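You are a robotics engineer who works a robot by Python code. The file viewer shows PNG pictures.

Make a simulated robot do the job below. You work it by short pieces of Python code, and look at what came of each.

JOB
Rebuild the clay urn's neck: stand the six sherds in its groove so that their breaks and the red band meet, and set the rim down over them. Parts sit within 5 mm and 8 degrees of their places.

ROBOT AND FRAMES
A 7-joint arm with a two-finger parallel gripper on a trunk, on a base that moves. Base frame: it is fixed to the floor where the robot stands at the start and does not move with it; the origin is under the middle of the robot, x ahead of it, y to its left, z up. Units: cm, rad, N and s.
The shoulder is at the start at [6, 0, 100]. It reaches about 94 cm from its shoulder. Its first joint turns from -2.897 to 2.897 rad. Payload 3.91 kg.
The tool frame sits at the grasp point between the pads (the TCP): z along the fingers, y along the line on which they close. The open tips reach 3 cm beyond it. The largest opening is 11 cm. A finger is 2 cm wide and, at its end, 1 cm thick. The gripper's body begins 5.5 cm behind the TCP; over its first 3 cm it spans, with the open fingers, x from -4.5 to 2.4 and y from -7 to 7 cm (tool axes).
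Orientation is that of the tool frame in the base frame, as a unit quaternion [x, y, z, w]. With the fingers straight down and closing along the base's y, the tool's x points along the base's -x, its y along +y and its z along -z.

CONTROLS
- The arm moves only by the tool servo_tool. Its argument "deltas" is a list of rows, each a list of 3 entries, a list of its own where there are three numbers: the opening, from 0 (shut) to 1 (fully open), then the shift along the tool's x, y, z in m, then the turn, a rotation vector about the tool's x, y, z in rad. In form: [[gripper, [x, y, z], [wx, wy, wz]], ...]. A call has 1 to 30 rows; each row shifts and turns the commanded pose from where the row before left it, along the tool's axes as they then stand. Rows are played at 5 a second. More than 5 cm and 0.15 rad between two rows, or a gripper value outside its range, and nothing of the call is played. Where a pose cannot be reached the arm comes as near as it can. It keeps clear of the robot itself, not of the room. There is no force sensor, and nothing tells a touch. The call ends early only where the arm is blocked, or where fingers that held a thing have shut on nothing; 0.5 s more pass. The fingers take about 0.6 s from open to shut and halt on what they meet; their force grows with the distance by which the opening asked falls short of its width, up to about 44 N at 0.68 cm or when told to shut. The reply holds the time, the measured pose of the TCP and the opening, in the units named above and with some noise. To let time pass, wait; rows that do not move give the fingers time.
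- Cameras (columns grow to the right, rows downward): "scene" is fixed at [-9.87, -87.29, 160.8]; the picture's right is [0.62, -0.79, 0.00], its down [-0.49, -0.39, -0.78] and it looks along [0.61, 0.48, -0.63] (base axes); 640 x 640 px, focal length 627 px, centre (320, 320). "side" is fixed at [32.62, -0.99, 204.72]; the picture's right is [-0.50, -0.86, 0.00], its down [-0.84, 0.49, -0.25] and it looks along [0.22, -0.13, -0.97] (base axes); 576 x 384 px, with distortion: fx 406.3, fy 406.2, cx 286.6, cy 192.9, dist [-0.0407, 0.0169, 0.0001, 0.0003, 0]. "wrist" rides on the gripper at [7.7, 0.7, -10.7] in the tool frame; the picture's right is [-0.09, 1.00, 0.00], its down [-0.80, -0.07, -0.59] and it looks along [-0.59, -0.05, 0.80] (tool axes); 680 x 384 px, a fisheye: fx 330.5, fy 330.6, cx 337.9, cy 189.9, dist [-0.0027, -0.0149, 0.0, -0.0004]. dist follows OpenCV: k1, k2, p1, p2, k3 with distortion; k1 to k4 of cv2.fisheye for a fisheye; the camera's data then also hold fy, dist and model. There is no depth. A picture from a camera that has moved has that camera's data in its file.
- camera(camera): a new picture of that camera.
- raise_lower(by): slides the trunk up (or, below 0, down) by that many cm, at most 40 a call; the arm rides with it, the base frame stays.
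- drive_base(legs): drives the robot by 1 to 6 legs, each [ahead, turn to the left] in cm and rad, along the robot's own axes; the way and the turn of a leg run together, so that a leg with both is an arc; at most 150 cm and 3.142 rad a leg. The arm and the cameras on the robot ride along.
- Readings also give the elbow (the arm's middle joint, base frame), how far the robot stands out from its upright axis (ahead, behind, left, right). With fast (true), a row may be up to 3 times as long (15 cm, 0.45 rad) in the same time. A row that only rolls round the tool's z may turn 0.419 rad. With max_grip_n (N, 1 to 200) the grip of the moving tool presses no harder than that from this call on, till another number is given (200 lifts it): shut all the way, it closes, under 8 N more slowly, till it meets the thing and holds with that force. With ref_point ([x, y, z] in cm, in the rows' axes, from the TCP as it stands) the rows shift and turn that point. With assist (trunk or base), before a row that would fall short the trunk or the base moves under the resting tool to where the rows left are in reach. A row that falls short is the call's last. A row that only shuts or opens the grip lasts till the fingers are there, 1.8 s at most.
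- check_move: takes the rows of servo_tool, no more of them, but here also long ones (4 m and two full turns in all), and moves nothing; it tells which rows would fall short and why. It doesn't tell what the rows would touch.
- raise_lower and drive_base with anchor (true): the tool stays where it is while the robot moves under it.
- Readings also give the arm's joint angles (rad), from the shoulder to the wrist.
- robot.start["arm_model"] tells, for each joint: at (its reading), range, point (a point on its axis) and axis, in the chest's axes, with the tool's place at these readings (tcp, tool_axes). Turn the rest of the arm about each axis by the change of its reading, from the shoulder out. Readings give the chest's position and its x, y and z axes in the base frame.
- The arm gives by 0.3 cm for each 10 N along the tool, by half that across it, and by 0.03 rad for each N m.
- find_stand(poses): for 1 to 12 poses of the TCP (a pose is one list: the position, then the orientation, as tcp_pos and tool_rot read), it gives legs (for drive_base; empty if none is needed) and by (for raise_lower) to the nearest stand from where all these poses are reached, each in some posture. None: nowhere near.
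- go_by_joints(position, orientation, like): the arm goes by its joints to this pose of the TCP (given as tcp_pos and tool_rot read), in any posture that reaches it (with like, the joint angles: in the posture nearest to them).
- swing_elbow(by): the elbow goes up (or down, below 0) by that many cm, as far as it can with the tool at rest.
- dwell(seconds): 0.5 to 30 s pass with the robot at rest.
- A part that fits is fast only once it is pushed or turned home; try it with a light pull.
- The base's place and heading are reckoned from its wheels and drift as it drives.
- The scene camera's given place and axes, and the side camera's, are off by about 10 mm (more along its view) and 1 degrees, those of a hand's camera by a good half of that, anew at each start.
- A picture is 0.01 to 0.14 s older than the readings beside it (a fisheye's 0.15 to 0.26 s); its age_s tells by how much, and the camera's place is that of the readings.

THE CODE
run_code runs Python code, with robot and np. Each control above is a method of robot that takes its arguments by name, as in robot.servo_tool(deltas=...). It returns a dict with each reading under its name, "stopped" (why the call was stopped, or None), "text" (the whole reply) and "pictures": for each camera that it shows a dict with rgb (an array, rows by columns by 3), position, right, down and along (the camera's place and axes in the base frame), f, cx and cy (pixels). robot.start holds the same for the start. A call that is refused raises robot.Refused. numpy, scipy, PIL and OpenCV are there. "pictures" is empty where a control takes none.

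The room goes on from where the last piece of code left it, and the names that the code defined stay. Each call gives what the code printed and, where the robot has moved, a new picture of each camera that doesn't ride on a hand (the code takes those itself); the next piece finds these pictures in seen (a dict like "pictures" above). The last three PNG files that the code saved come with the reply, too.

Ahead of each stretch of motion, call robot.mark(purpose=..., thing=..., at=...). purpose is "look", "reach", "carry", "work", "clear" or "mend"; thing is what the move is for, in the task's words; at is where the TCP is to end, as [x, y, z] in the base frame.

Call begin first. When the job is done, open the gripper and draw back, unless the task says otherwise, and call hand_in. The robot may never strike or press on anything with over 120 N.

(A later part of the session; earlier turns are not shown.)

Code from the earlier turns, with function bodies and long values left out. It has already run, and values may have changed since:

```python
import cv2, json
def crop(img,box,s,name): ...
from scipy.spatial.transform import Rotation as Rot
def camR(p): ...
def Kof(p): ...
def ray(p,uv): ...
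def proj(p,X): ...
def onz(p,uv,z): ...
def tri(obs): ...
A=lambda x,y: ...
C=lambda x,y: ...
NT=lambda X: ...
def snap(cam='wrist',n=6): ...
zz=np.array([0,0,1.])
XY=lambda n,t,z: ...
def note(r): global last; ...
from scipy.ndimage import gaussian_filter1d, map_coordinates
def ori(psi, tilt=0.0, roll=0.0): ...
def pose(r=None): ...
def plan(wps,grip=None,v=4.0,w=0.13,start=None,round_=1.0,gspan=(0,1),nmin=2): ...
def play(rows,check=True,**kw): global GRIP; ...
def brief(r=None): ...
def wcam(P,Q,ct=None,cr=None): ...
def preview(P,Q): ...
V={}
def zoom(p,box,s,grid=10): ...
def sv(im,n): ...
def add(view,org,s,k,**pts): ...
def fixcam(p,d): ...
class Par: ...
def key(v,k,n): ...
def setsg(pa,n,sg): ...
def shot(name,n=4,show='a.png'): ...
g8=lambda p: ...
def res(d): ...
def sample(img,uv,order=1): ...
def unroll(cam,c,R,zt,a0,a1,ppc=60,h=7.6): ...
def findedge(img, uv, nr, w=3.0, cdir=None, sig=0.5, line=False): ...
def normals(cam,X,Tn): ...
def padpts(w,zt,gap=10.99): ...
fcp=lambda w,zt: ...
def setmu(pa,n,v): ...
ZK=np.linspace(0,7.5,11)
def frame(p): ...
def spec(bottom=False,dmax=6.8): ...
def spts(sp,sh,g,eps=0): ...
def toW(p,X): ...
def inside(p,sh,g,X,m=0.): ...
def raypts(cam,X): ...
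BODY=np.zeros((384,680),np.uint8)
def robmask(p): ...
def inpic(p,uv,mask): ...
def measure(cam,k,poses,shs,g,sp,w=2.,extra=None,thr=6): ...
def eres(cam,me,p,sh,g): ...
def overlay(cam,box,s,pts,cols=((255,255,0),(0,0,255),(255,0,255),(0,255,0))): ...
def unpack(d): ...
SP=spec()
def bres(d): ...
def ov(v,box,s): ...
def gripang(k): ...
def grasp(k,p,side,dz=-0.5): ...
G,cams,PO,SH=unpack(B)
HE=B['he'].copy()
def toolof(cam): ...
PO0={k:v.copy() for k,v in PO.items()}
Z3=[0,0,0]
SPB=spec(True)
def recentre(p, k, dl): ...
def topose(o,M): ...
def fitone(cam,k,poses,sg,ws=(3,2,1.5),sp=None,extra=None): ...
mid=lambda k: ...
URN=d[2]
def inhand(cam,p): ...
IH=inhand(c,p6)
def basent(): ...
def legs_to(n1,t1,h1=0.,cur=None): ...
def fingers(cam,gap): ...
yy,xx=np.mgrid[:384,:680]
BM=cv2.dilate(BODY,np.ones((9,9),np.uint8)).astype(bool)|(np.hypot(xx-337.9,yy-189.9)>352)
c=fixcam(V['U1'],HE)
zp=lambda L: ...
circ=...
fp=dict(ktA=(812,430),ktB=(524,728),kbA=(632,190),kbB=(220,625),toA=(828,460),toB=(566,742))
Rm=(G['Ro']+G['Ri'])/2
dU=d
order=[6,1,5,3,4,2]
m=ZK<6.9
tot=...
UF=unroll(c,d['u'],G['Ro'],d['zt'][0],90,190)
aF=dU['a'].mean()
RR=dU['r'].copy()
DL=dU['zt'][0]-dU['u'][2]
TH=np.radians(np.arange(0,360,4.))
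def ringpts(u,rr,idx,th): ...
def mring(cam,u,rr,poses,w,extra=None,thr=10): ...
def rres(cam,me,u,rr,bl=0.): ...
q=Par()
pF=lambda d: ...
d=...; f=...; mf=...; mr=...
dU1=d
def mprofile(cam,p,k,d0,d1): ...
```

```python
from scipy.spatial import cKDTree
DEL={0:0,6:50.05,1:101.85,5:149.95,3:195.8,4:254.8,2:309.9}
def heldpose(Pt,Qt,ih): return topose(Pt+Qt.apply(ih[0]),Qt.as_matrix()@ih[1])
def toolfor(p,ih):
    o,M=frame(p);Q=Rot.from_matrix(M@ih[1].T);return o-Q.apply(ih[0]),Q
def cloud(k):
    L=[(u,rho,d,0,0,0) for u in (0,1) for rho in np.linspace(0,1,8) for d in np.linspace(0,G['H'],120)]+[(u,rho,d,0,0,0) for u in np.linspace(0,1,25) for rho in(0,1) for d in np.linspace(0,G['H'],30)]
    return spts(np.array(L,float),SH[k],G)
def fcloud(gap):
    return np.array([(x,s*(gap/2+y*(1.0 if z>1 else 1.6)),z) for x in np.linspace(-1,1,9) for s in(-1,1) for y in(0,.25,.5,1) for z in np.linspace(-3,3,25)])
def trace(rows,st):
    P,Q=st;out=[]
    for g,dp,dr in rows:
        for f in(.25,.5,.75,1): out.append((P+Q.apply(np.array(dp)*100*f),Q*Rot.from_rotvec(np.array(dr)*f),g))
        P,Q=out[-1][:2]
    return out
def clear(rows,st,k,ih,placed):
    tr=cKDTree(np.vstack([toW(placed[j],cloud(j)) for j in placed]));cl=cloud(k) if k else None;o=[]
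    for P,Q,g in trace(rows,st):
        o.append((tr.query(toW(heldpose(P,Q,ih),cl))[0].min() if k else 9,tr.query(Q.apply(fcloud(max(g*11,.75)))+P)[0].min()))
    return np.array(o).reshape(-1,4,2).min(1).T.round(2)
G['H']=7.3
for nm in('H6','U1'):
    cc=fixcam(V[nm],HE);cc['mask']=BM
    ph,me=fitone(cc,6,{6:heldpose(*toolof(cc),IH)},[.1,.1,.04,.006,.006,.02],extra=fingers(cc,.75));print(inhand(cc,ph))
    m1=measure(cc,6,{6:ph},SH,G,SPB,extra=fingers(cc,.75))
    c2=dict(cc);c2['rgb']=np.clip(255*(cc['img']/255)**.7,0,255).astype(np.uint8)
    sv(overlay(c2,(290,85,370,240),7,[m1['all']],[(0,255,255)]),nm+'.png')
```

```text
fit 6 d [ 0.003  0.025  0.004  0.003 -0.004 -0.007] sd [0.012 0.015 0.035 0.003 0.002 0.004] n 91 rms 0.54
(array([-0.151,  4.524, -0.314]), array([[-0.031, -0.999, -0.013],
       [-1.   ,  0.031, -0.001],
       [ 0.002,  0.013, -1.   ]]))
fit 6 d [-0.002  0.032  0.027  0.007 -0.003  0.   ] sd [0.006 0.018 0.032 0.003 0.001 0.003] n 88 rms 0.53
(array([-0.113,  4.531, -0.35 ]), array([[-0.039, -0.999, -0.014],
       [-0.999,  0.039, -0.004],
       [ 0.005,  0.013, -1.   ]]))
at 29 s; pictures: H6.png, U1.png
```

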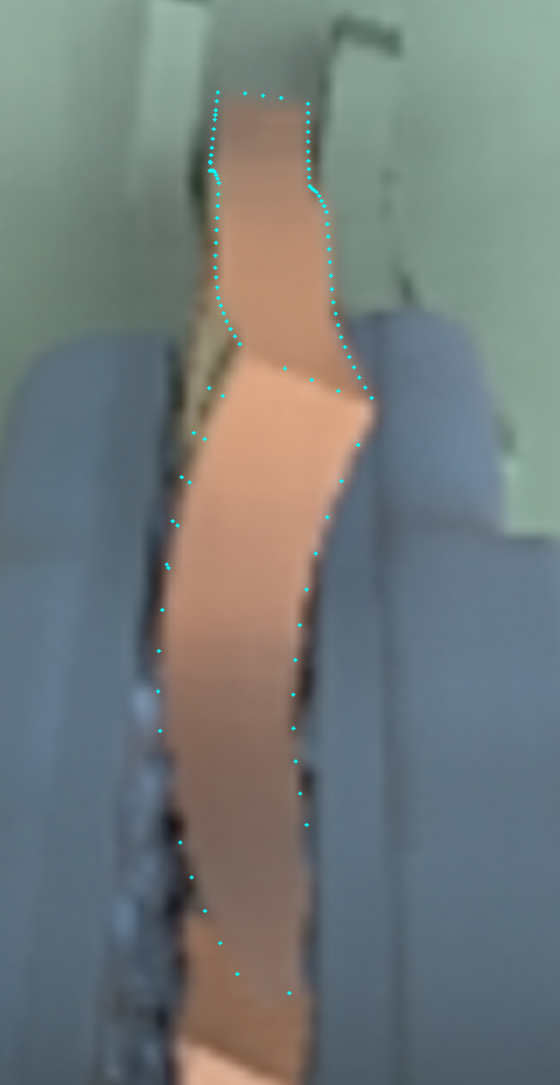

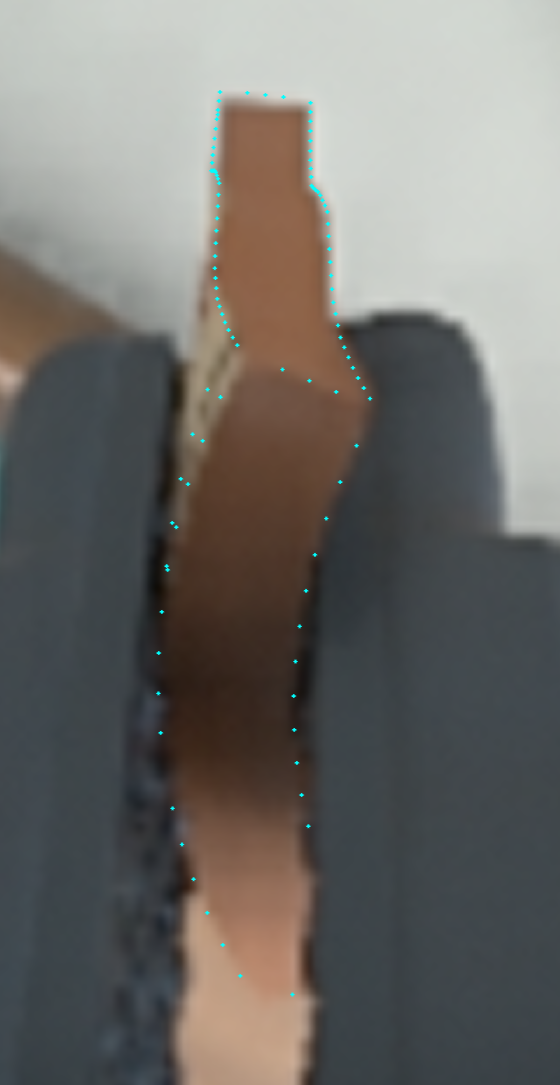

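```python
UP=pF(dU1)   # urn: centre, top height of the neck, angle of the standing sherd
def target(k,up,da=0.,dz=0.,dr=0.):
    a=up[5]+np.radians(DEL[k]+da);g=a+gripang(k);return np.r_[up[0]+dr*np.cos(g),up[1]+dr*np.sin(g),up[2]+dz,0,0,a]
st=toolof(c)
rows=plan([toolfor(target(6,UP,5,3.5,0.5),IH),toolfor(target(6,UP,4,1.5),IH)],start=st,v=[3.5,1.5])
cl=clear(rows,st,6,IH,{0:UP});print(cl)
assert cl.min()>0.3
play(rows);p=shot('U2');brief()
sv(zoom(p,(290,20,490,220),6),'b.png')
```

```text
[[7.38 5.12 2.54 1.08 0.71 0.48]
 [7.68 5.16 2.47 1.29 1.13 0.97]]
t 31.7 P [92.09 14.79 94.98] nt [79.562 48.675 94.98 ] psi -1.122 zax [0.0021, -0.0155, -0.9999] gap 0.75 J [1.079, 1.066, -0.447, 1.166, 0.45, 0.998, 0.731] chest [ 16.129  26.951 115.88 ] None
at 32 s; pictures: scene, side, a.png, b.png
```

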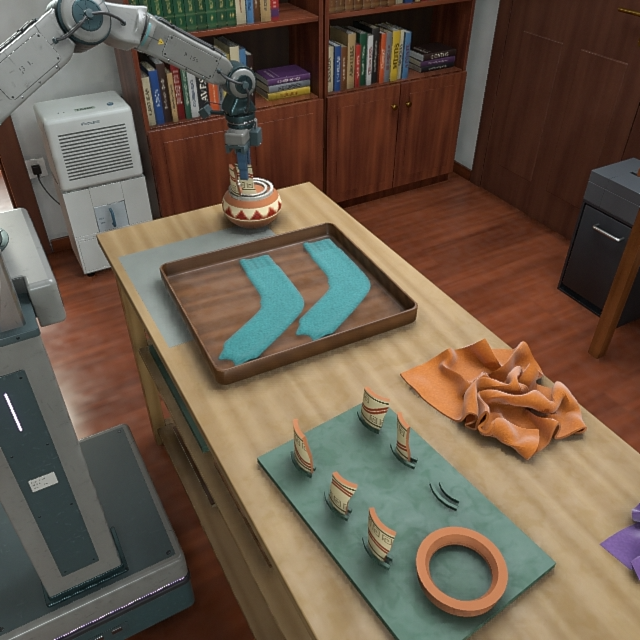

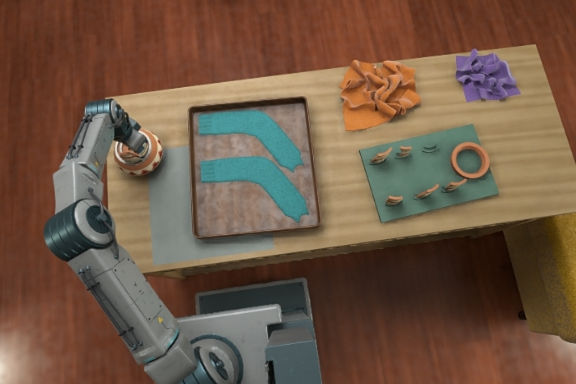

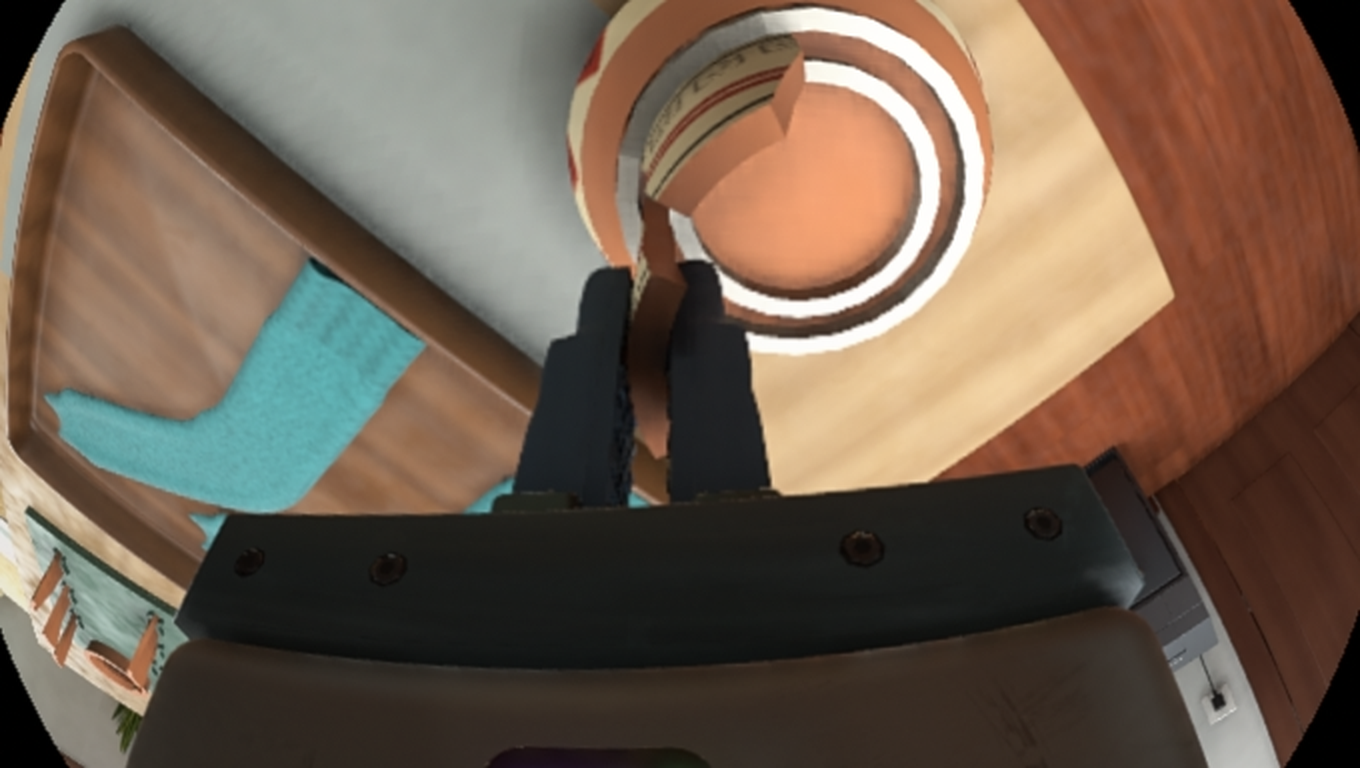

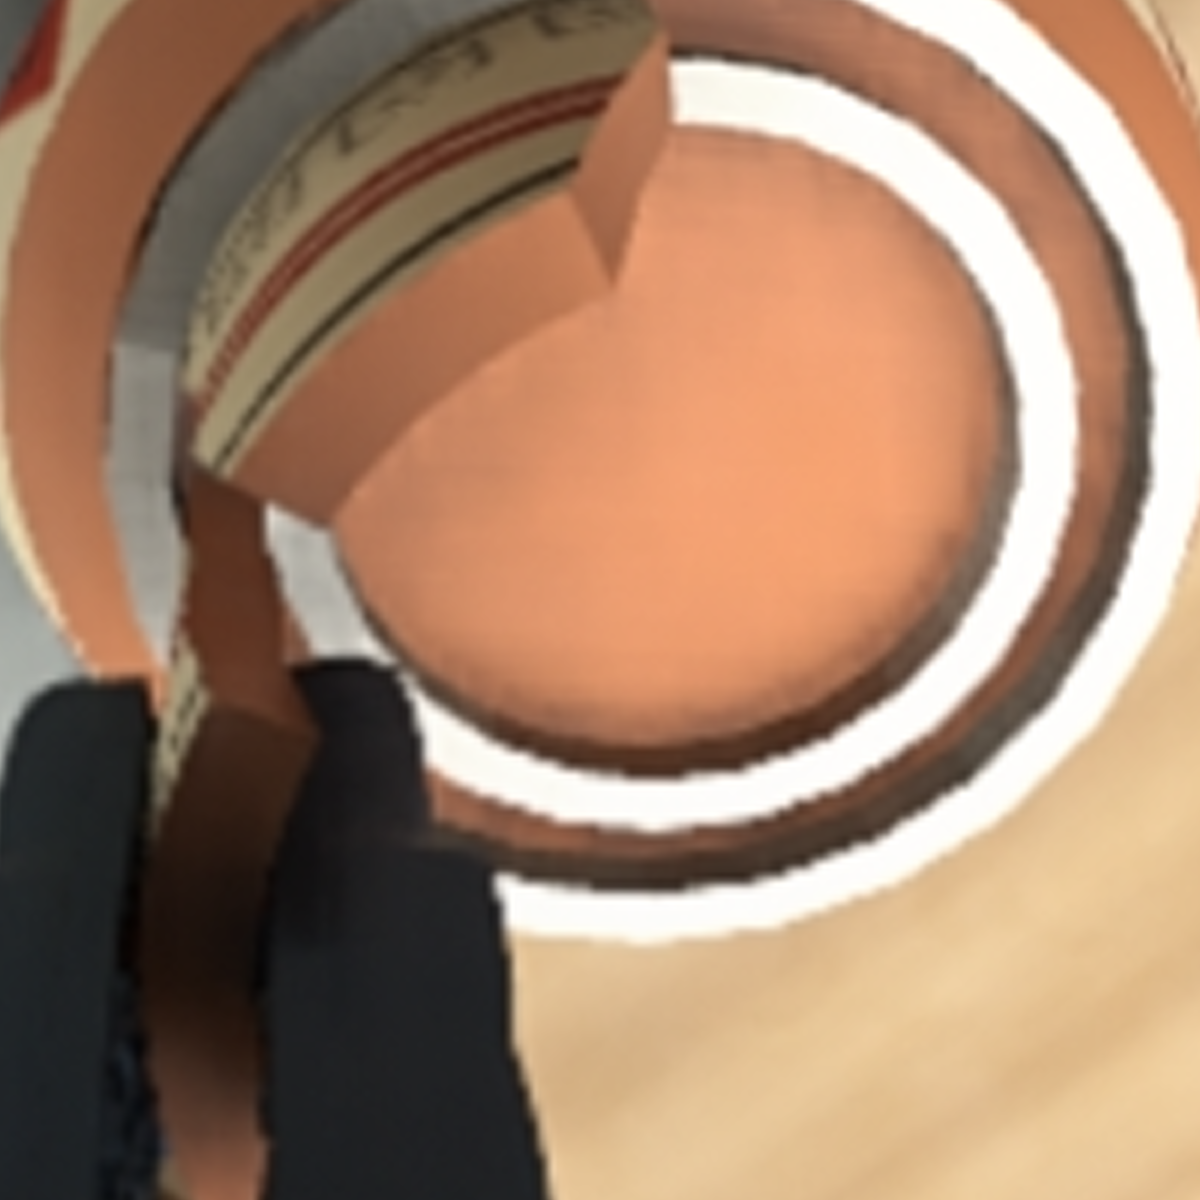

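```python
cU={v:fixcam(V[v],HE) for v in('U1','U2')}
for v in cU: cU[v]['mask']=BM
q=Par();q.add('u',dU1['u']);q.add('r',dU1['r']);q.add('dl',dU1['dl']);q.add('s',SH[0].ravel(),.03);q.add('g',[G['Ro'],G['Ri']],.03)
for v in cU: q.add(v,np.zeros(6),[.04]*3+[.0015]*3);q.add('bl'+v,0.,0.3)
d=q.d(np.array(q.x))
for w in (4,2.5,1.5):
    SH[0]=d['s'].reshape(2,-1);ms={}
    for v in cU:
        cc=fixcam(cU[v],d[v]);ps={0:pF(d),6:heldpose(*toolof(cc),IH)};fx=fingers(cc,.75)
        ms[v]=(mring(cc,d['u'],d['r'],ps,w,fx),measure(cc,0,ps,SH,G,SP,w,fx,thr=4))
    def f(d):
        s=d['s'].reshape(2,-1);r=[np.diff(s[0]-SH[2][1])/.01,np.diff(s[1]-SH[6][0])/.01];g=dict(G,Ro=d['g'][0],Ri=d['g'][1])
        for v in cU:
            cc=fixcam(cU[v],d[v]);r+=[rres(cc,ms[v][0],d['u'],d['r'],d['bl'+v])/.5,eres(cc,ms[v][1],pF(d),s,g)/.5]
        return np.concatenate(r)
    d=q.solve(f,loss='cauchy')
for k in('u','r','dl','g','blU1','blU2','U1','U2'): print(k,d[k],q.sd[k])
print(np.median(np.abs(f(d)))*.74);dU2=d;SH[0]=d['s'].reshape(2,-1)
cc=fixcam(cU['U2'],d['U2'])
sv(overlay(cc,(300,0,500,190),6,[np.vstack([ms['U2'][0]['all'],ms['U2'][1]['all']])],[(0,0,255)]),'a.png')
def relrep(k,p,up):
    sp=np.array([(u,.5,dd,0,0,0) for dd in(0,G['H']) for u in(0,.5,1)]);L=spts(sp,SH[k],G);X=toW(p,L)-up[:3]
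    da=(np.degrees(np.arctan2(X[:,1],X[:,0])-np.arctan2(L[:,1],L[:,0])-up[5])-DEL[k]+180)%360-180
    print(k,'dr mm',((np.hypot(X[:,0],X[:,1])-np.hypot(L[:,0],L[:,1]))*10).round(1),'da deg',da.round(1),'dz mm',((X[:,2]-L[:,2])*10).round(1))
relrep(6,heldpose(*toolof(cc),IH),pF(d))
ph,me=fitone(cc,6,{0:pF(d),6:heldpose(*toolof(cc),IH)},[.1,.1,.04,.003,.003,.02],extra=fingers(cc,.75));print(inhand(cc,ph));relrep(6,ph,pF(d))
print(np.degrees(SH[6][0]-SH[0][1])+DEL[6])
```

```text
u [95.891 16.962 86.919] [0.047 0.039 0.065]
r [3.532 4.173 5.001 5.666] [0.012 0.013 0.015 0.017]
dl [6.723] [0.029]
g [4.97  4.263] [0.017 0.016]
blU1 [0.072] [0.06]
blU2 [-0.115] [0.084]
U1 [-0.022 -0.023  0.007 -0.001 -0.    -0.001] [0.033 0.031 0.031 0.001 0.001 0.001]
U2 [ 0.019  0.026 -0.005 -0.001  0.     0.001] [0.033 0.031 0.031 0.001 0.001 0.001]
0.2433851016923081
6 dr mm [-2.5 -1.4 -0.1 -1.5 -0.3  1. ] da deg [6.3 7.4 7.8 7.9 8.2 8. ] dz mm [15.9 16.1 16.2 16.  16.1 16.2]
fit 6 d [-0.004  0.011  0.023  0.003  0.    -0.002] sd [0.007 0.017 0.03  0.002 0.001 0.003] n 84 rms 0.40
(array([-0.131,  4.536, -0.331]), array([[-0.037, -0.999, -0.011],
       [-0.999,  0.037, -0.001],
       [ 0.001,  0.01 , -1.   ]]))
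6 dr mm [-2.5 -1.4 -0.  -1.5 -0.4  0.8] da deg [6.2 7.4 7.7 7.5 7.9 7.8] dz mm [16.2 16.3 16.4 16.3 16.4 16.4]
[0.958 1.032 0.917 0.988 1.358 0.179 0.611 3.08  2.637 1.793 1.75 ]
at 32 s; pictures: a.png
```

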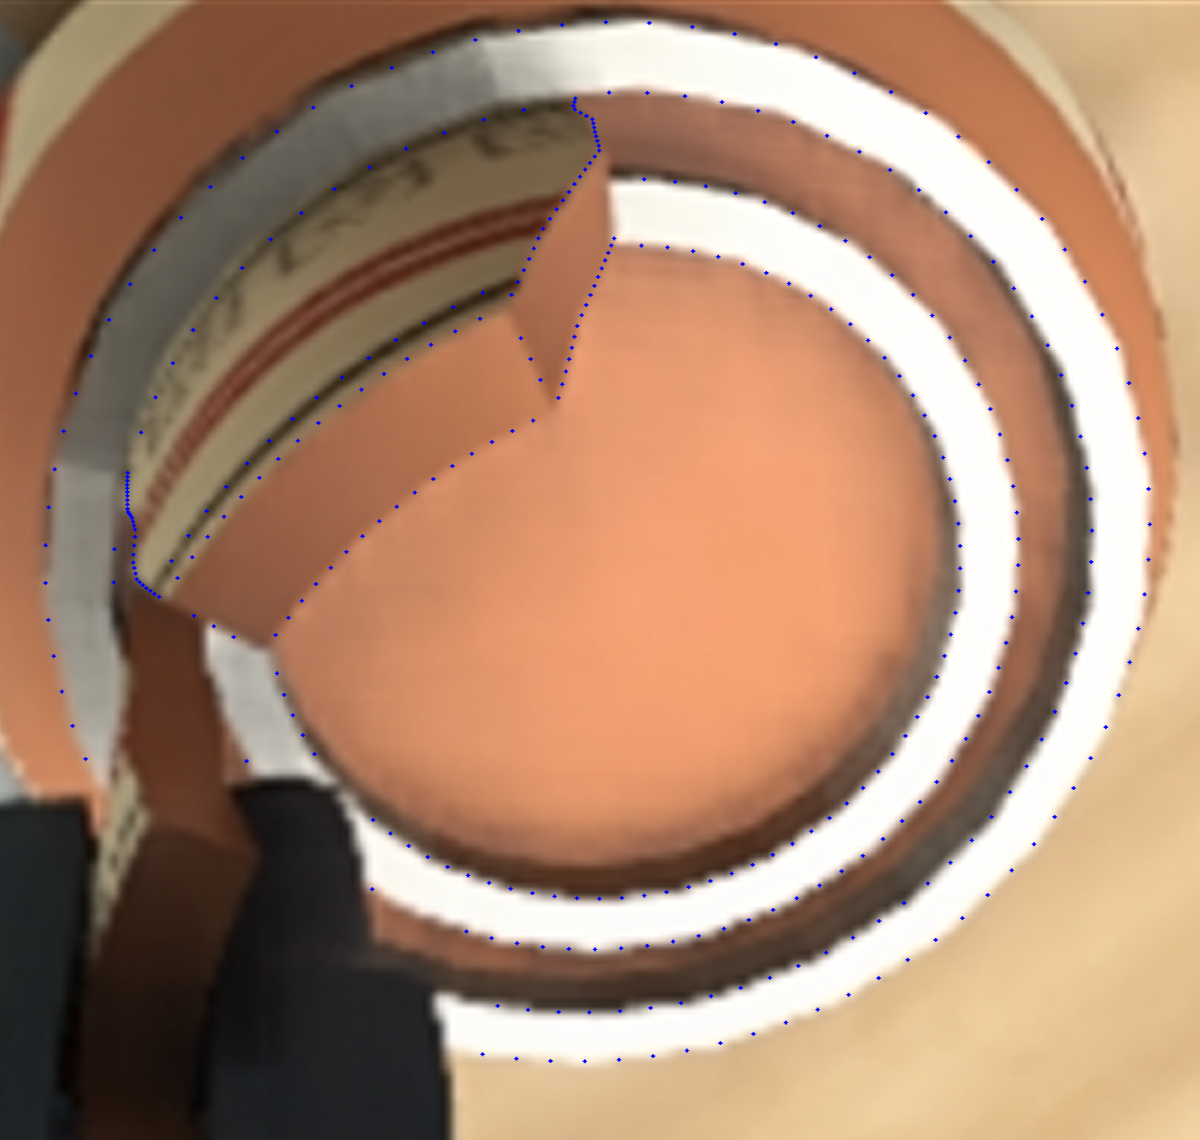

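```python
RR=dU2['r'].copy();DL=float(dU2['dl'][0]);UP=pF(dU2);IH=inhand(cc,ph)
G['Ro'],G['Ri']=4.965,4.255
SH[0][1][4:]=SH[6][0][4:]+np.radians(DEL[6]-1.0)
REL={0:np.zeros(6)}
def compose(a,b): oa,Ma=frame(a);ob,Mb=frame(b);return topose(oa+Ma@ob,Ma@Mb)
def between(a,b): oa,Ma=frame(a);ob,Mb=frame(b);return topose(Ma.T@(ob-oa),Ma.T@Mb)
def locate(name,up,k=None,ih=None,ws=(3,2,1.5),sg=(.3,.3,.06,.002,.002,.02),gap=None,free=.03,show='b.png'):
    cam=fixcam(V[name],HE);cam['mask']=BM;fx=fingers(cam,gap or V[name]['r']['finger_gap'])
    q=Par();q.add('u',up,sg);q.add('bl',0.,.2)
    fr=free if isinstance(free,dict) else {}
    for j in REL:
        if j: s=fr.get(j,.03 if fr else free);q.add(j,np.zeros(6),[s,s,s/2,s/6,s/6,s/4])
    d=q.d(np.array(q.x))
    pl=lambda d:{j:(recentre(compose(d['u'],REL[j]),j,d[j]) if j else d['u']) for j in REL}
    def rr_(d,mr):
        X=toW(np.r_[d['u'][:5],0],ringpts([0,0,-DL],RR,mr['idx'],mr['th']));return ((proj(cam,X)-mr['q'])*mr['nr']).sum(1)-d['bl']*mr['sat']
    for w in ws:
        ps=pl(d)
        if k: ps[k]=heldpose(*toolof(cam),ih)
        mr=mring(cam,toW(d['u'],np.array([[0,0,-DL]]))[0],RR,ps,w,fx);ms=[measure(cam,j,ps,SH,G,SP,w,fx,thr=4) for j in REL]
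        def f(d):
            P_=pl(d);return np.concatenate([rr_(d,mr)]+[eres(cam,m,P_[m['k']],SH[m['k']],G) for m in ms])/.5
        d=q.solve(f,loss='cauchy')
    print(name,'urn',d['u'],'moved',d['u']-up,'sd',q.sd['u'],'n',len(mr['q']),[len(m['q']) for m in ms],'rms %.2f'%(np.median(np.abs(f(d)))*.74))
    ps=pl(d)
    for j in REL:
        if j: relrep(j,ps[j],d['u'])
    pts=[np.vstack([mr['all']]+[m['all'] for m in ms])]
    if k:
        hp=heldpose(*toolof(cam),ih);print('held',end=' ');relrep(k,hp,d['u'])
        pts.append(measure(cam,k,{**ps,k:hp},SH,G,SPB,2,fx)['all'])
    if show:
        a=np.vstack(pts);lo=a.min(0)-8;hi=a.max(0)+8;c2=dict(cam);c2['rgb']=np.clip(255*(cam['img']/255)**.8,0,255).astype(np.uint8)
        sv(overlay(c2,(*lo,*hi),1100/max(hi-lo),pts,[(0,0,255),(0,255,255)]),show)
    return cam,d['u'],ps
def relrep(k,p,up):
    sp=np.array([(u,.5,dd,0,0,0) for dd in(0,G['H']) for u in(0,.5,1)]);L=spts(sp,SH[k],G);X=toW(between(up,p),L)
    da=(np.degrees(np.arctan2(X[:,1],X[:,0])-np.arctan2(L[:,1],L[:,0]))-DEL[k]+180)%360-180
    print(k,'dr mm',((np.hypot(X[:,0],X[:,1])-np.hypot(L[:,0],L[:,1]))*10).round(1),'da deg',da.round(1),'dz mm',((X[:,2]-L[:,2])*10).round(1)[[0,2,3,5]])
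def step(k,name,wps,v=0.8,**kw):
    global cam,UP,PL
    st=toolof(cam);tg=[toolfor(target(k,UP,*w),IH) for w in wps]
    rows=plan(tg,start=st,v=v);print('clear',clear(rows,st,k,IH,PL).min(1))
    play(rows);shot(name,show=None);brief()
    cam,UP,PL=locate(name,np.r_[UP[:3],0,0,UP[5]],k,IH,**kw)
    e=toolof(cam);print('exec err',e[0]-tg[-1][0],(e[1]*tg[-1][1].inv()).as_rotvec())
cam=cc;PL={0:UP}
step(6,'U3',[(1.5,0.85,-0.02)])
```

```text
clear [0.22 0.75]
t 32.9 P [91.7  15.35 94.24] nt [78.988 49.045 94.24 ] psi -1.158 zax [0.0051, -0.0105, -0.9999] gap 0.75 J [1.068, 1.066, -0.447, 1.192, 0.464, 0.974, 0.757] chest [ 16.129  26.951 115.88 ] None
U3 urn [95.952 16.997 93.643  0.002 -0.001  2.691] moved [ 0.06   0.035  0.001  0.002 -0.001  0.004] sd [0.004 0.007 0.008 0.001 0.001 0.001] n 236 [138] rms 0.26
held 6 dr mm [ 0.4 -0.2 -0.8 -0.1 -0.6 -1. ] da deg [0.1 0.  0.3 0.1 0.3 0.7] dz mm [9.1 9.2 9.1 9.2]
exec err [0.034 0.129 0.059] [ 0.001 -0.003  0.009]
at 33 s; pictures: scene, side, b.png
```

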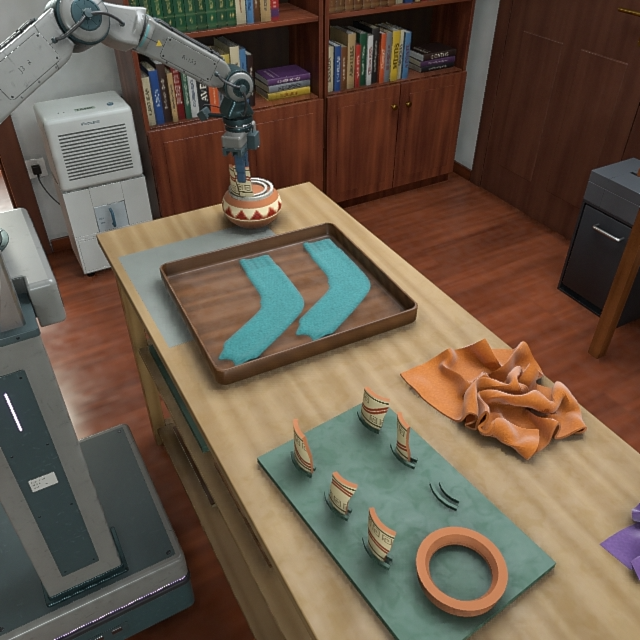

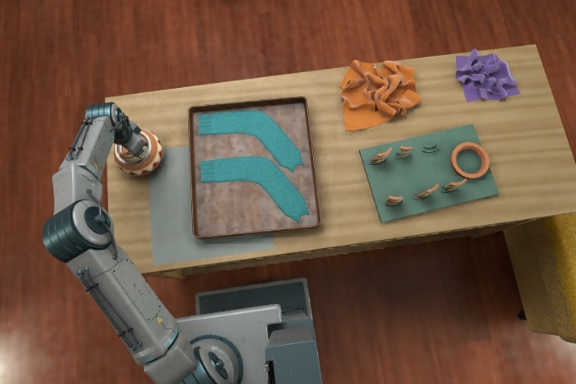

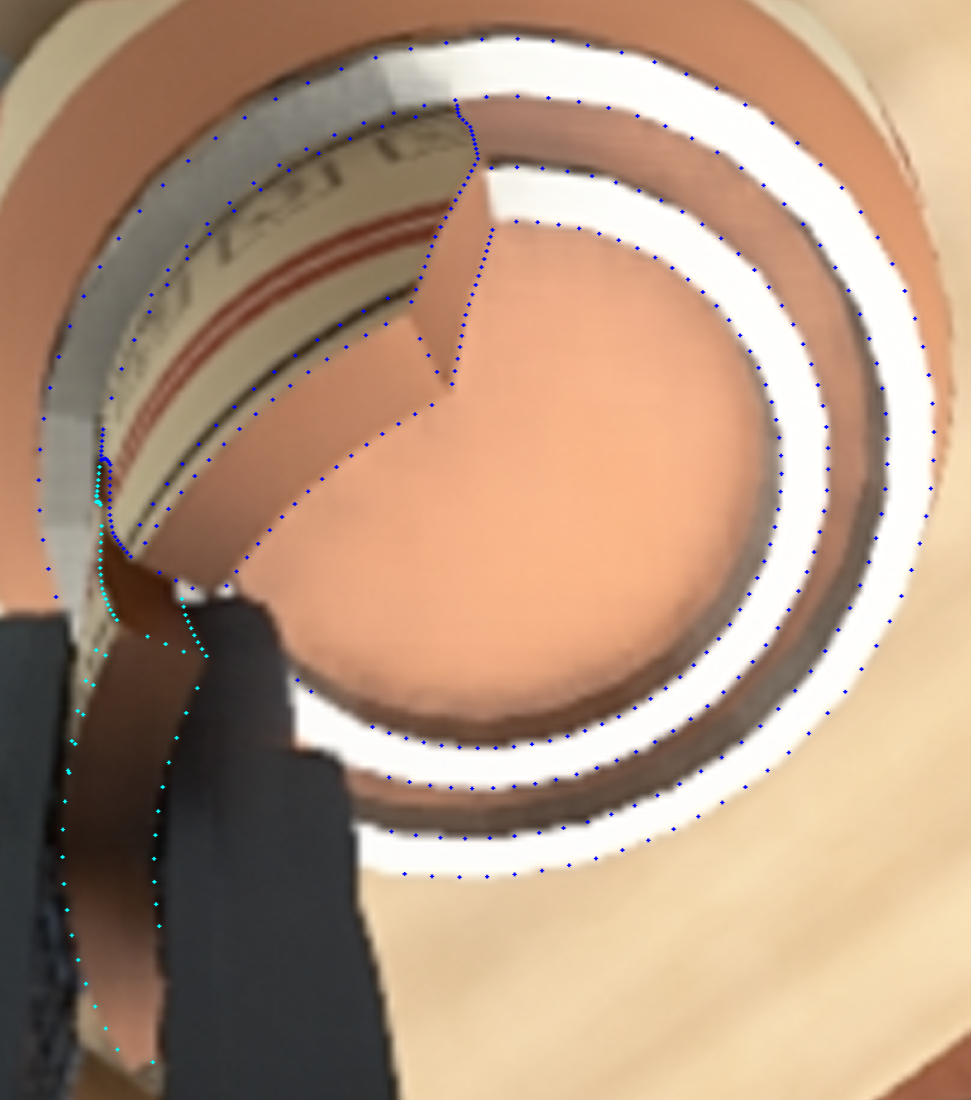

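```python
step(6,'U4',[(0.2,0.72,-0.02),(0.1,0.2,-0.02)],v=0.3)
ph,me=fitone(cam,6,{**PL,6:heldpose(*toolof(cam),IH)},[.1,.1,.1,.003,.003,.02],extra=fingers(cam,.75));relrep(6,ph,UP)
```

```text
clear [0.1  0.61]
t 34.7 P [91.6  15.37 93.4 ] nt [78.888 49.025 93.4  ] psi -1.187 zax [0.0033, -0.0094, -0.9999] gap 0.75 J [1.066, 1.075, -0.45, 1.199, 0.475, 0.962, 0.782] chest [ 16.129  26.951 115.88 ] None
U4 urn [95.882 16.923 93.602  0.001  0.     2.69 ] moved [-0.07  -0.073 -0.042  0.001  0.    -0.001] sd [0.004 0.006 0.008 0.001 0.001 0.001] n 238 [138] rms 0.26
held 6 dr mm [1.1 1.1 0.8 0.9 0.8 0.6] da deg [ 0.2 -0.4 -0.9 -0.1 -0.5 -0.8] dz mm [1.9 1.9 1.9 1.9]
exec err [-0.202 -0.069 -0.056] [ 0.001 -0.003 -0.004]
fit 6 d [ 0.013 -0.027 -0.031 -0.002 -0.007  0.001] sd [0.007 0.027 0.047 0.002 0.002 0.004] n 56 rms 0.39
6 dr mm [1.1 1.2 1.  0.5 0.6 0.6] da deg [ 0.5 -0.1 -0.8  0.4  0.1 -0.1] dz mm [1.5 1.7 1.5 1.7]
at 35 s; pictures: scene, side, b.png
```

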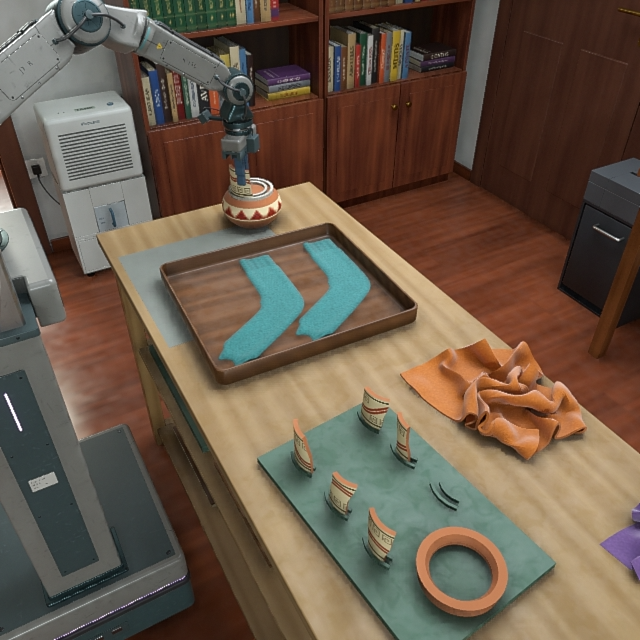

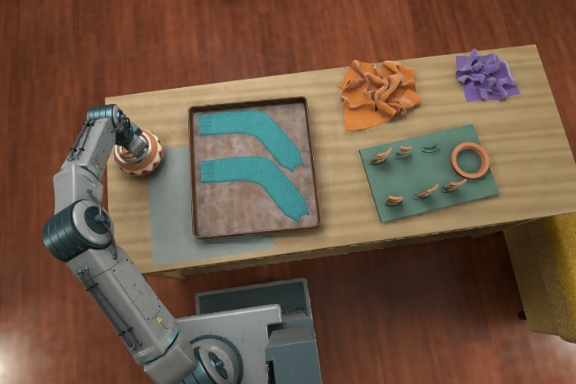

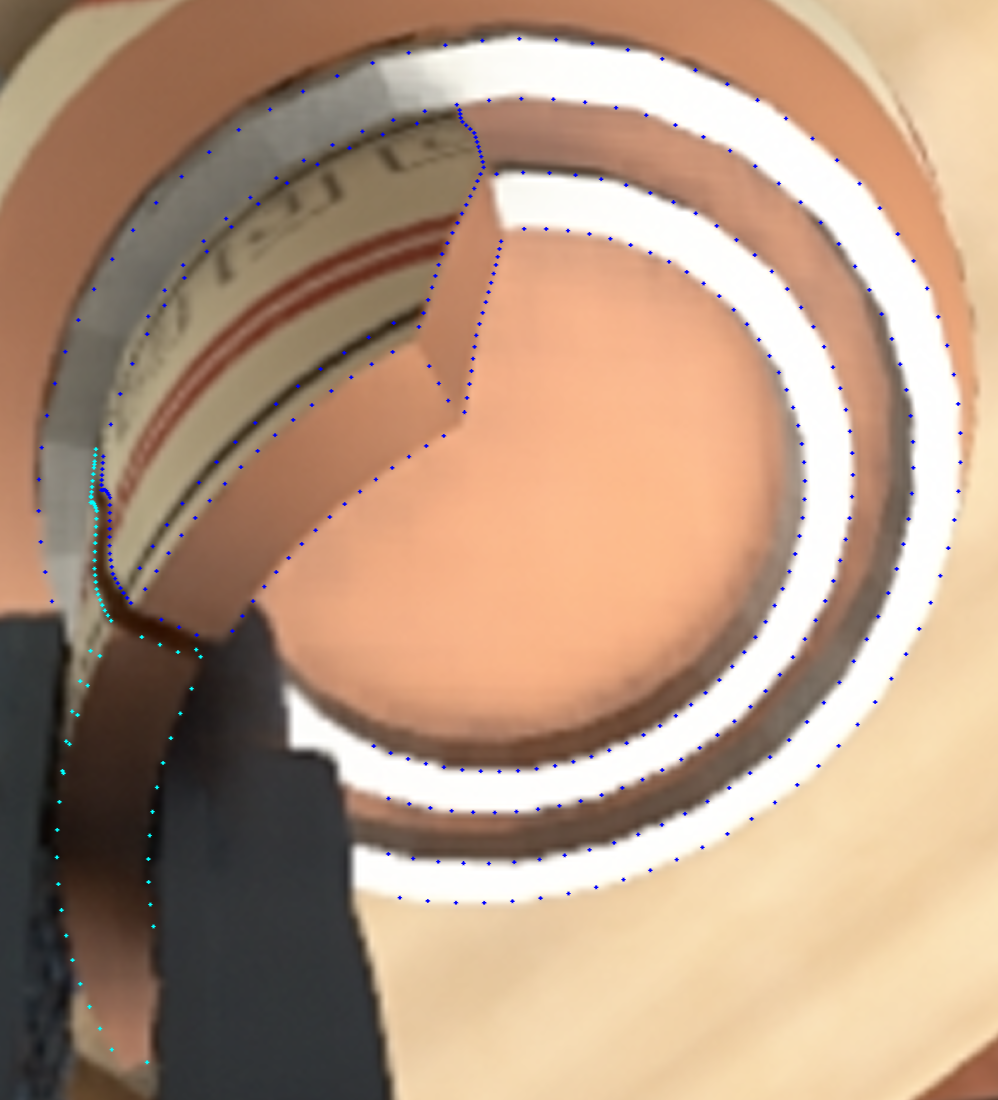

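```python
step(6,'U5',[(-0.1,-0.04,0.0)],v=0.3)
ph,me=fitone(cam,6,{**PL,6:heldpose(*toolof(cam),IH)},[.1,.1,.1,.003,.003,.02],extra=fingers(cam,.75));relrep(6,ph,UP)
```

```text
clear [0.05 0.57]
t 35.9 P [91.57 15.33 93.25] nt [78.876 48.977 93.25 ] psi -1.187 zax [0.0033, -0.0094, -0.9999] gap 0.75 J [1.068, 1.08, -0.449, 1.194, 0.475, 0.962, 0.782] chest [ 16.088  26.945 115.88 ] None
U5 urn [95.981 16.978 93.577  0.003  0.001  2.688] moved [ 0.099  0.055 -0.025  0.003  0.001 -0.001] sd [0.004 0.006 0.008 0.001 0.001 0.001] n 237 [138] rms 0.28
held 6 dr mm [0.8 0.8 0.7 0.7 0.7 0.6] da deg [ 0.4 -0.  -0.5  0.2 -0.2 -0.5] dz mm [0.5 0.6 0.6 0.6]
exec err [0.019 0.031 0.072] [ 0.002 -0.     0.001]
fit 6 d [ 0.016 -0.037 -0.044 -0.003 -0.007  0.002] sd [0.007 0.027 0.046 0.002 0.002 0.004] n 54 rms 0.42
6 dr mm [0.8 1.  0.9 0.4 0.6 0.7] da deg [ 0.8  0.3 -0.2  0.9  0.6  0.4] dz mm [0.  0.2 0.1 0.3]
at 36 s; pictures: scene, side, b.png
```

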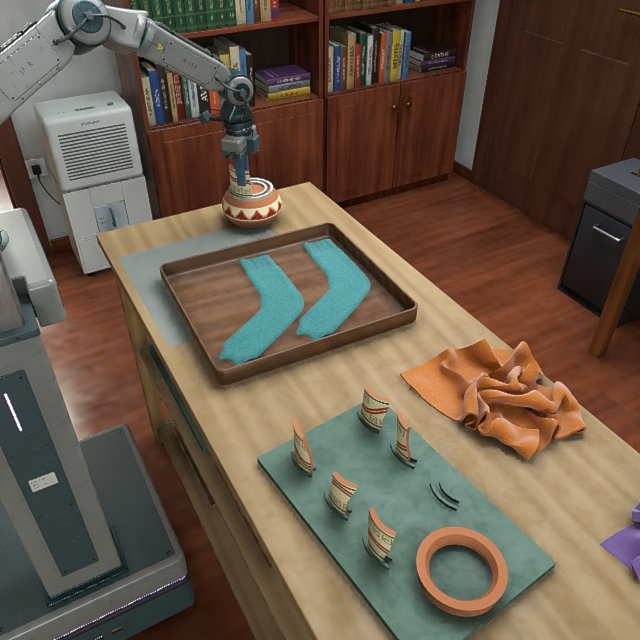

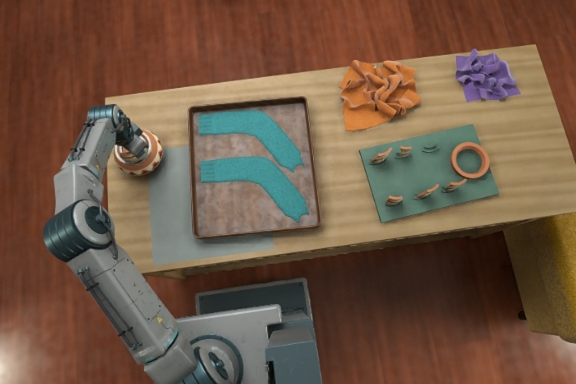

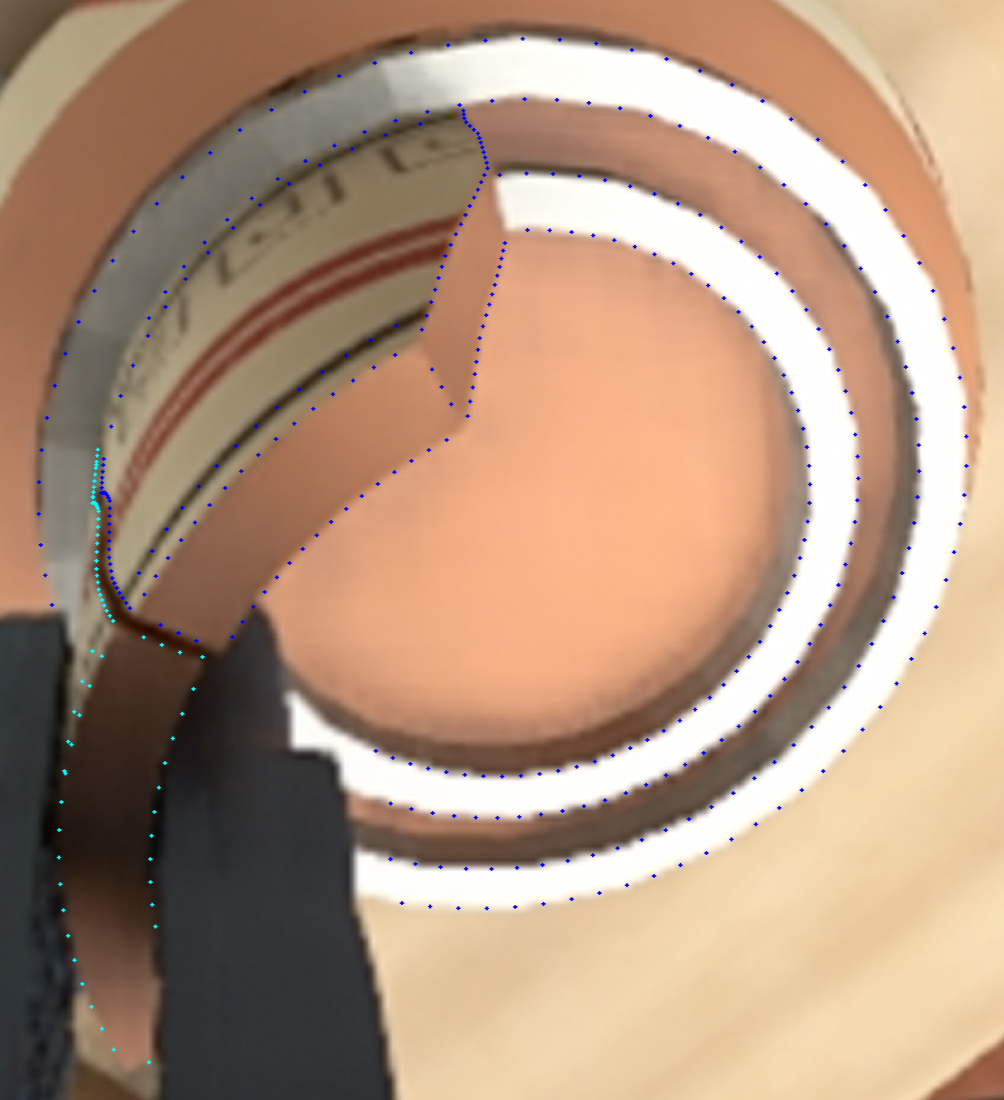

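```python
def release(k,name,up=6.0,g=0.24):
    global cam,UP,PL
    st=toolof(cam);REL[k]=between(UP,heldpose(*st,IH))
    robot.mark(purpose='clear',thing='sherd',at=(st[0]+up*zz).tolist())
    rows=[[g,Z3,Z3]]+[[g]+r[1:] for r in plan([(st[0]+up*zz,st[1])],start=st,v=2.5)]
    play(rows);shot(name);brief()
    cam,UP,PL=locate(name,np.r_[UP[:3],0,0,UP[5]],free={k:.1})
    REL[k]=between(UP,PL[k])
release(6,'R6')
```

```text
t 38.1 P [91.74 15.21 99.22] nt [79.078 48.93  99.22 ] psi -1.189 zax [-0.0006, -0.0116, -0.9999] gap 2.67 J [1.058, 1.0, -0.476, 1.18, 0.445, 1.059, 0.801] chest [ 16.129  26.951 115.88 ] None
R6 urn [95.94  16.908 93.6    0.001  0.001  2.687] moved [-0.041 -0.07   0.023  0.001  0.001 -0.001] sd [0.006 0.008 0.012 0.001 0.001 0.001] n 257 [126, 91] rms 0.24
6 dr mm [0.2 0.3 0.4 0.2 0.6 0.8] da deg [0.4 0.3 0.  1.1 1.  0.6] dz mm [0.4 0.8 0.5 0.8]
at 38 s; pictures: scene, side, a.png, b.png
```

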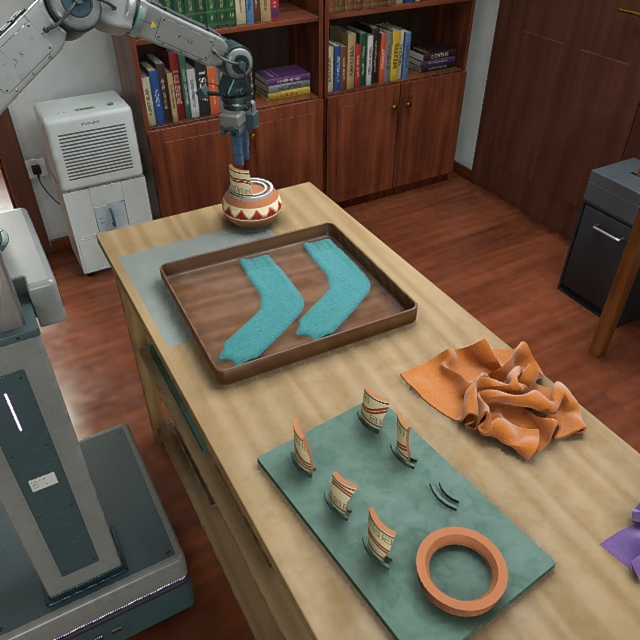

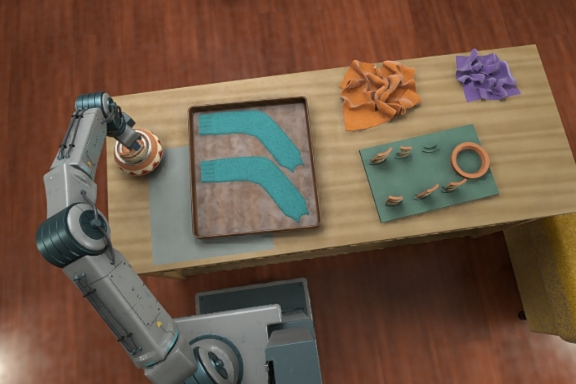

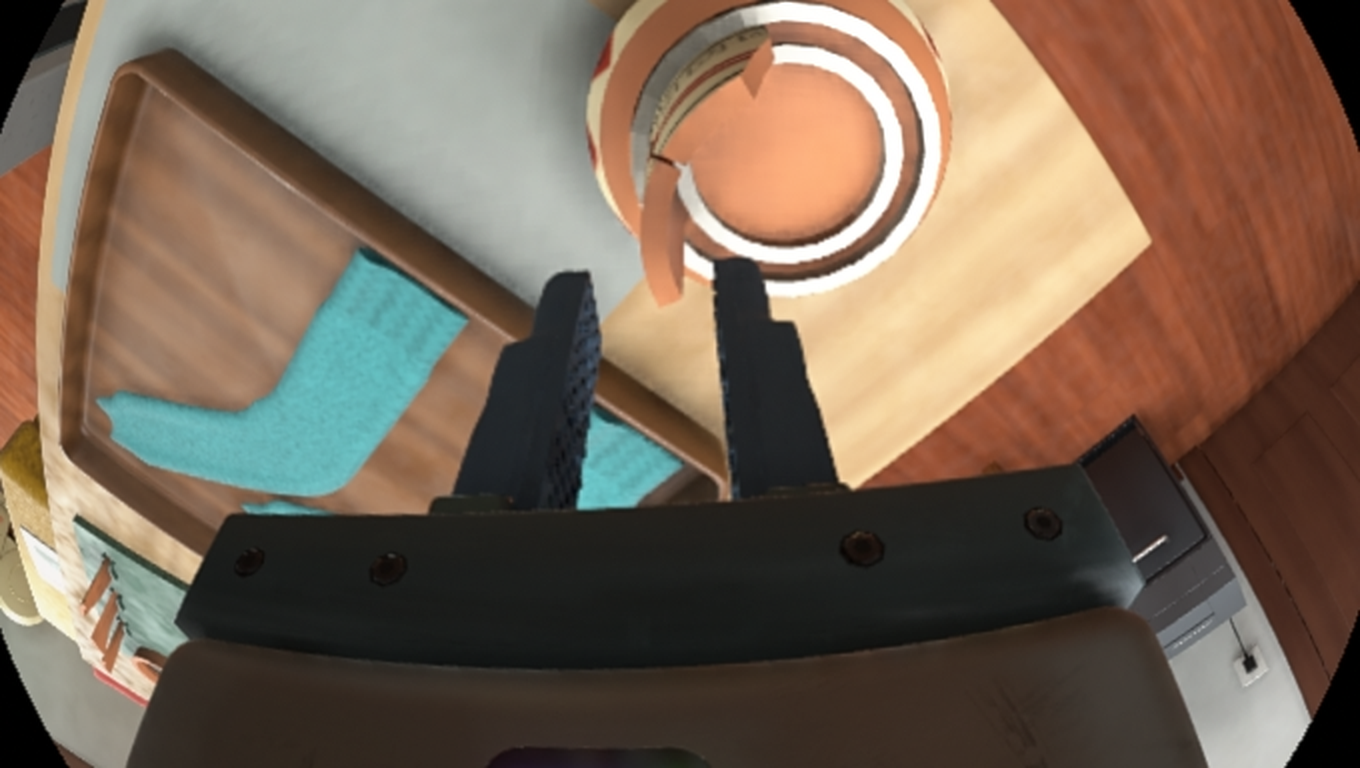

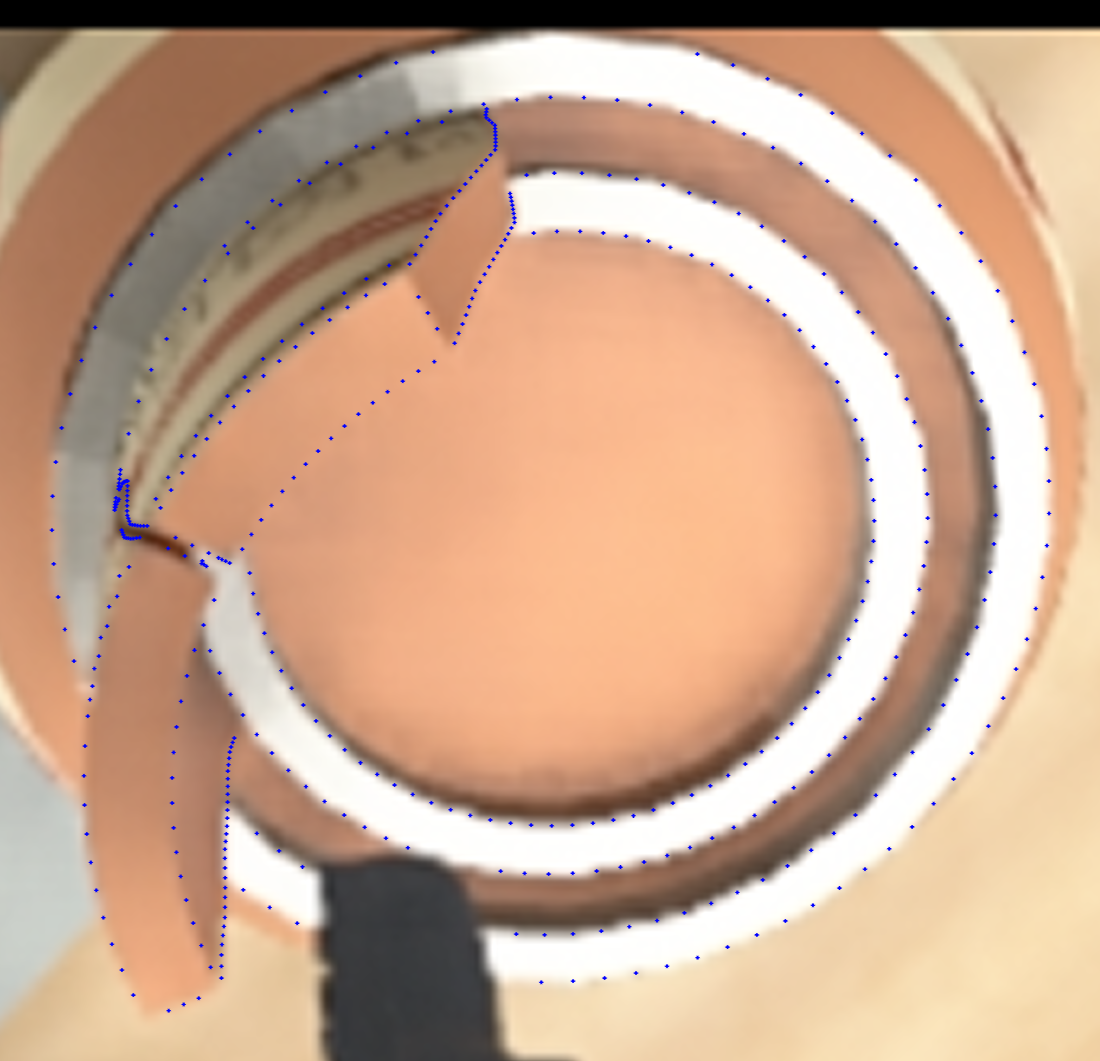

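```python
P,Q=grasp(1,PO0[1],1,-0.3);print(NT(P))
st=toolof(cam)
rows=plan([(P+5.8*zz,Q)],start=st,grip=0.33,v=4.6)
print(len(rows),robot.check_move(deltas=rows+[[.3,[0,0,.058],Z3]])['text'])
assert 'every' in robot.check_move(deltas=rows+[[.3,[0,0,.058],Z3],[.3,[-0.01,0,0],Z3]])['text']
robot.mark(purpose='reach',thing='sherd',at=P.tolist())
play(rows);p=shot('G1');brief()
def matview(name,poses,show='b.png'):
    c=fixcam(V[name],HE);c['mask']=BM;fx=fingers(c,V[name]['r']['finger_gap'])
    a=np.vstack([measure(c,j,poses,SH,G,SP,2,fx)['all'] for j in poses]);lo=a.min(0)-30;hi=a.max(0)+30
    sv(overlay(c,(*lo,*hi),min(8,1300/max(hi-lo)),[a],[(0,0,255)]),show)
MAT={k:PO0[k].copy() for k in (1,2,3,4,5)}
matview('G1',MAT)
```

```text
[[ 54.155 -26.211  86.427]]
19 every row is in reach
t 43.1 P [ 39.89 -44.37  91.89] nt [ 53.758 -25.883  91.89 ] psi -2.122 zax [0.0015, 0.0054, -1.0] gap 3.56 J [2.34, 1.295, -0.609, 0.822, 0.642, 1.175, 0.478] chest [ 16.114  26.934 115.88 ] None
at 43 s; pictures: scene, side, a.png, b.png
```

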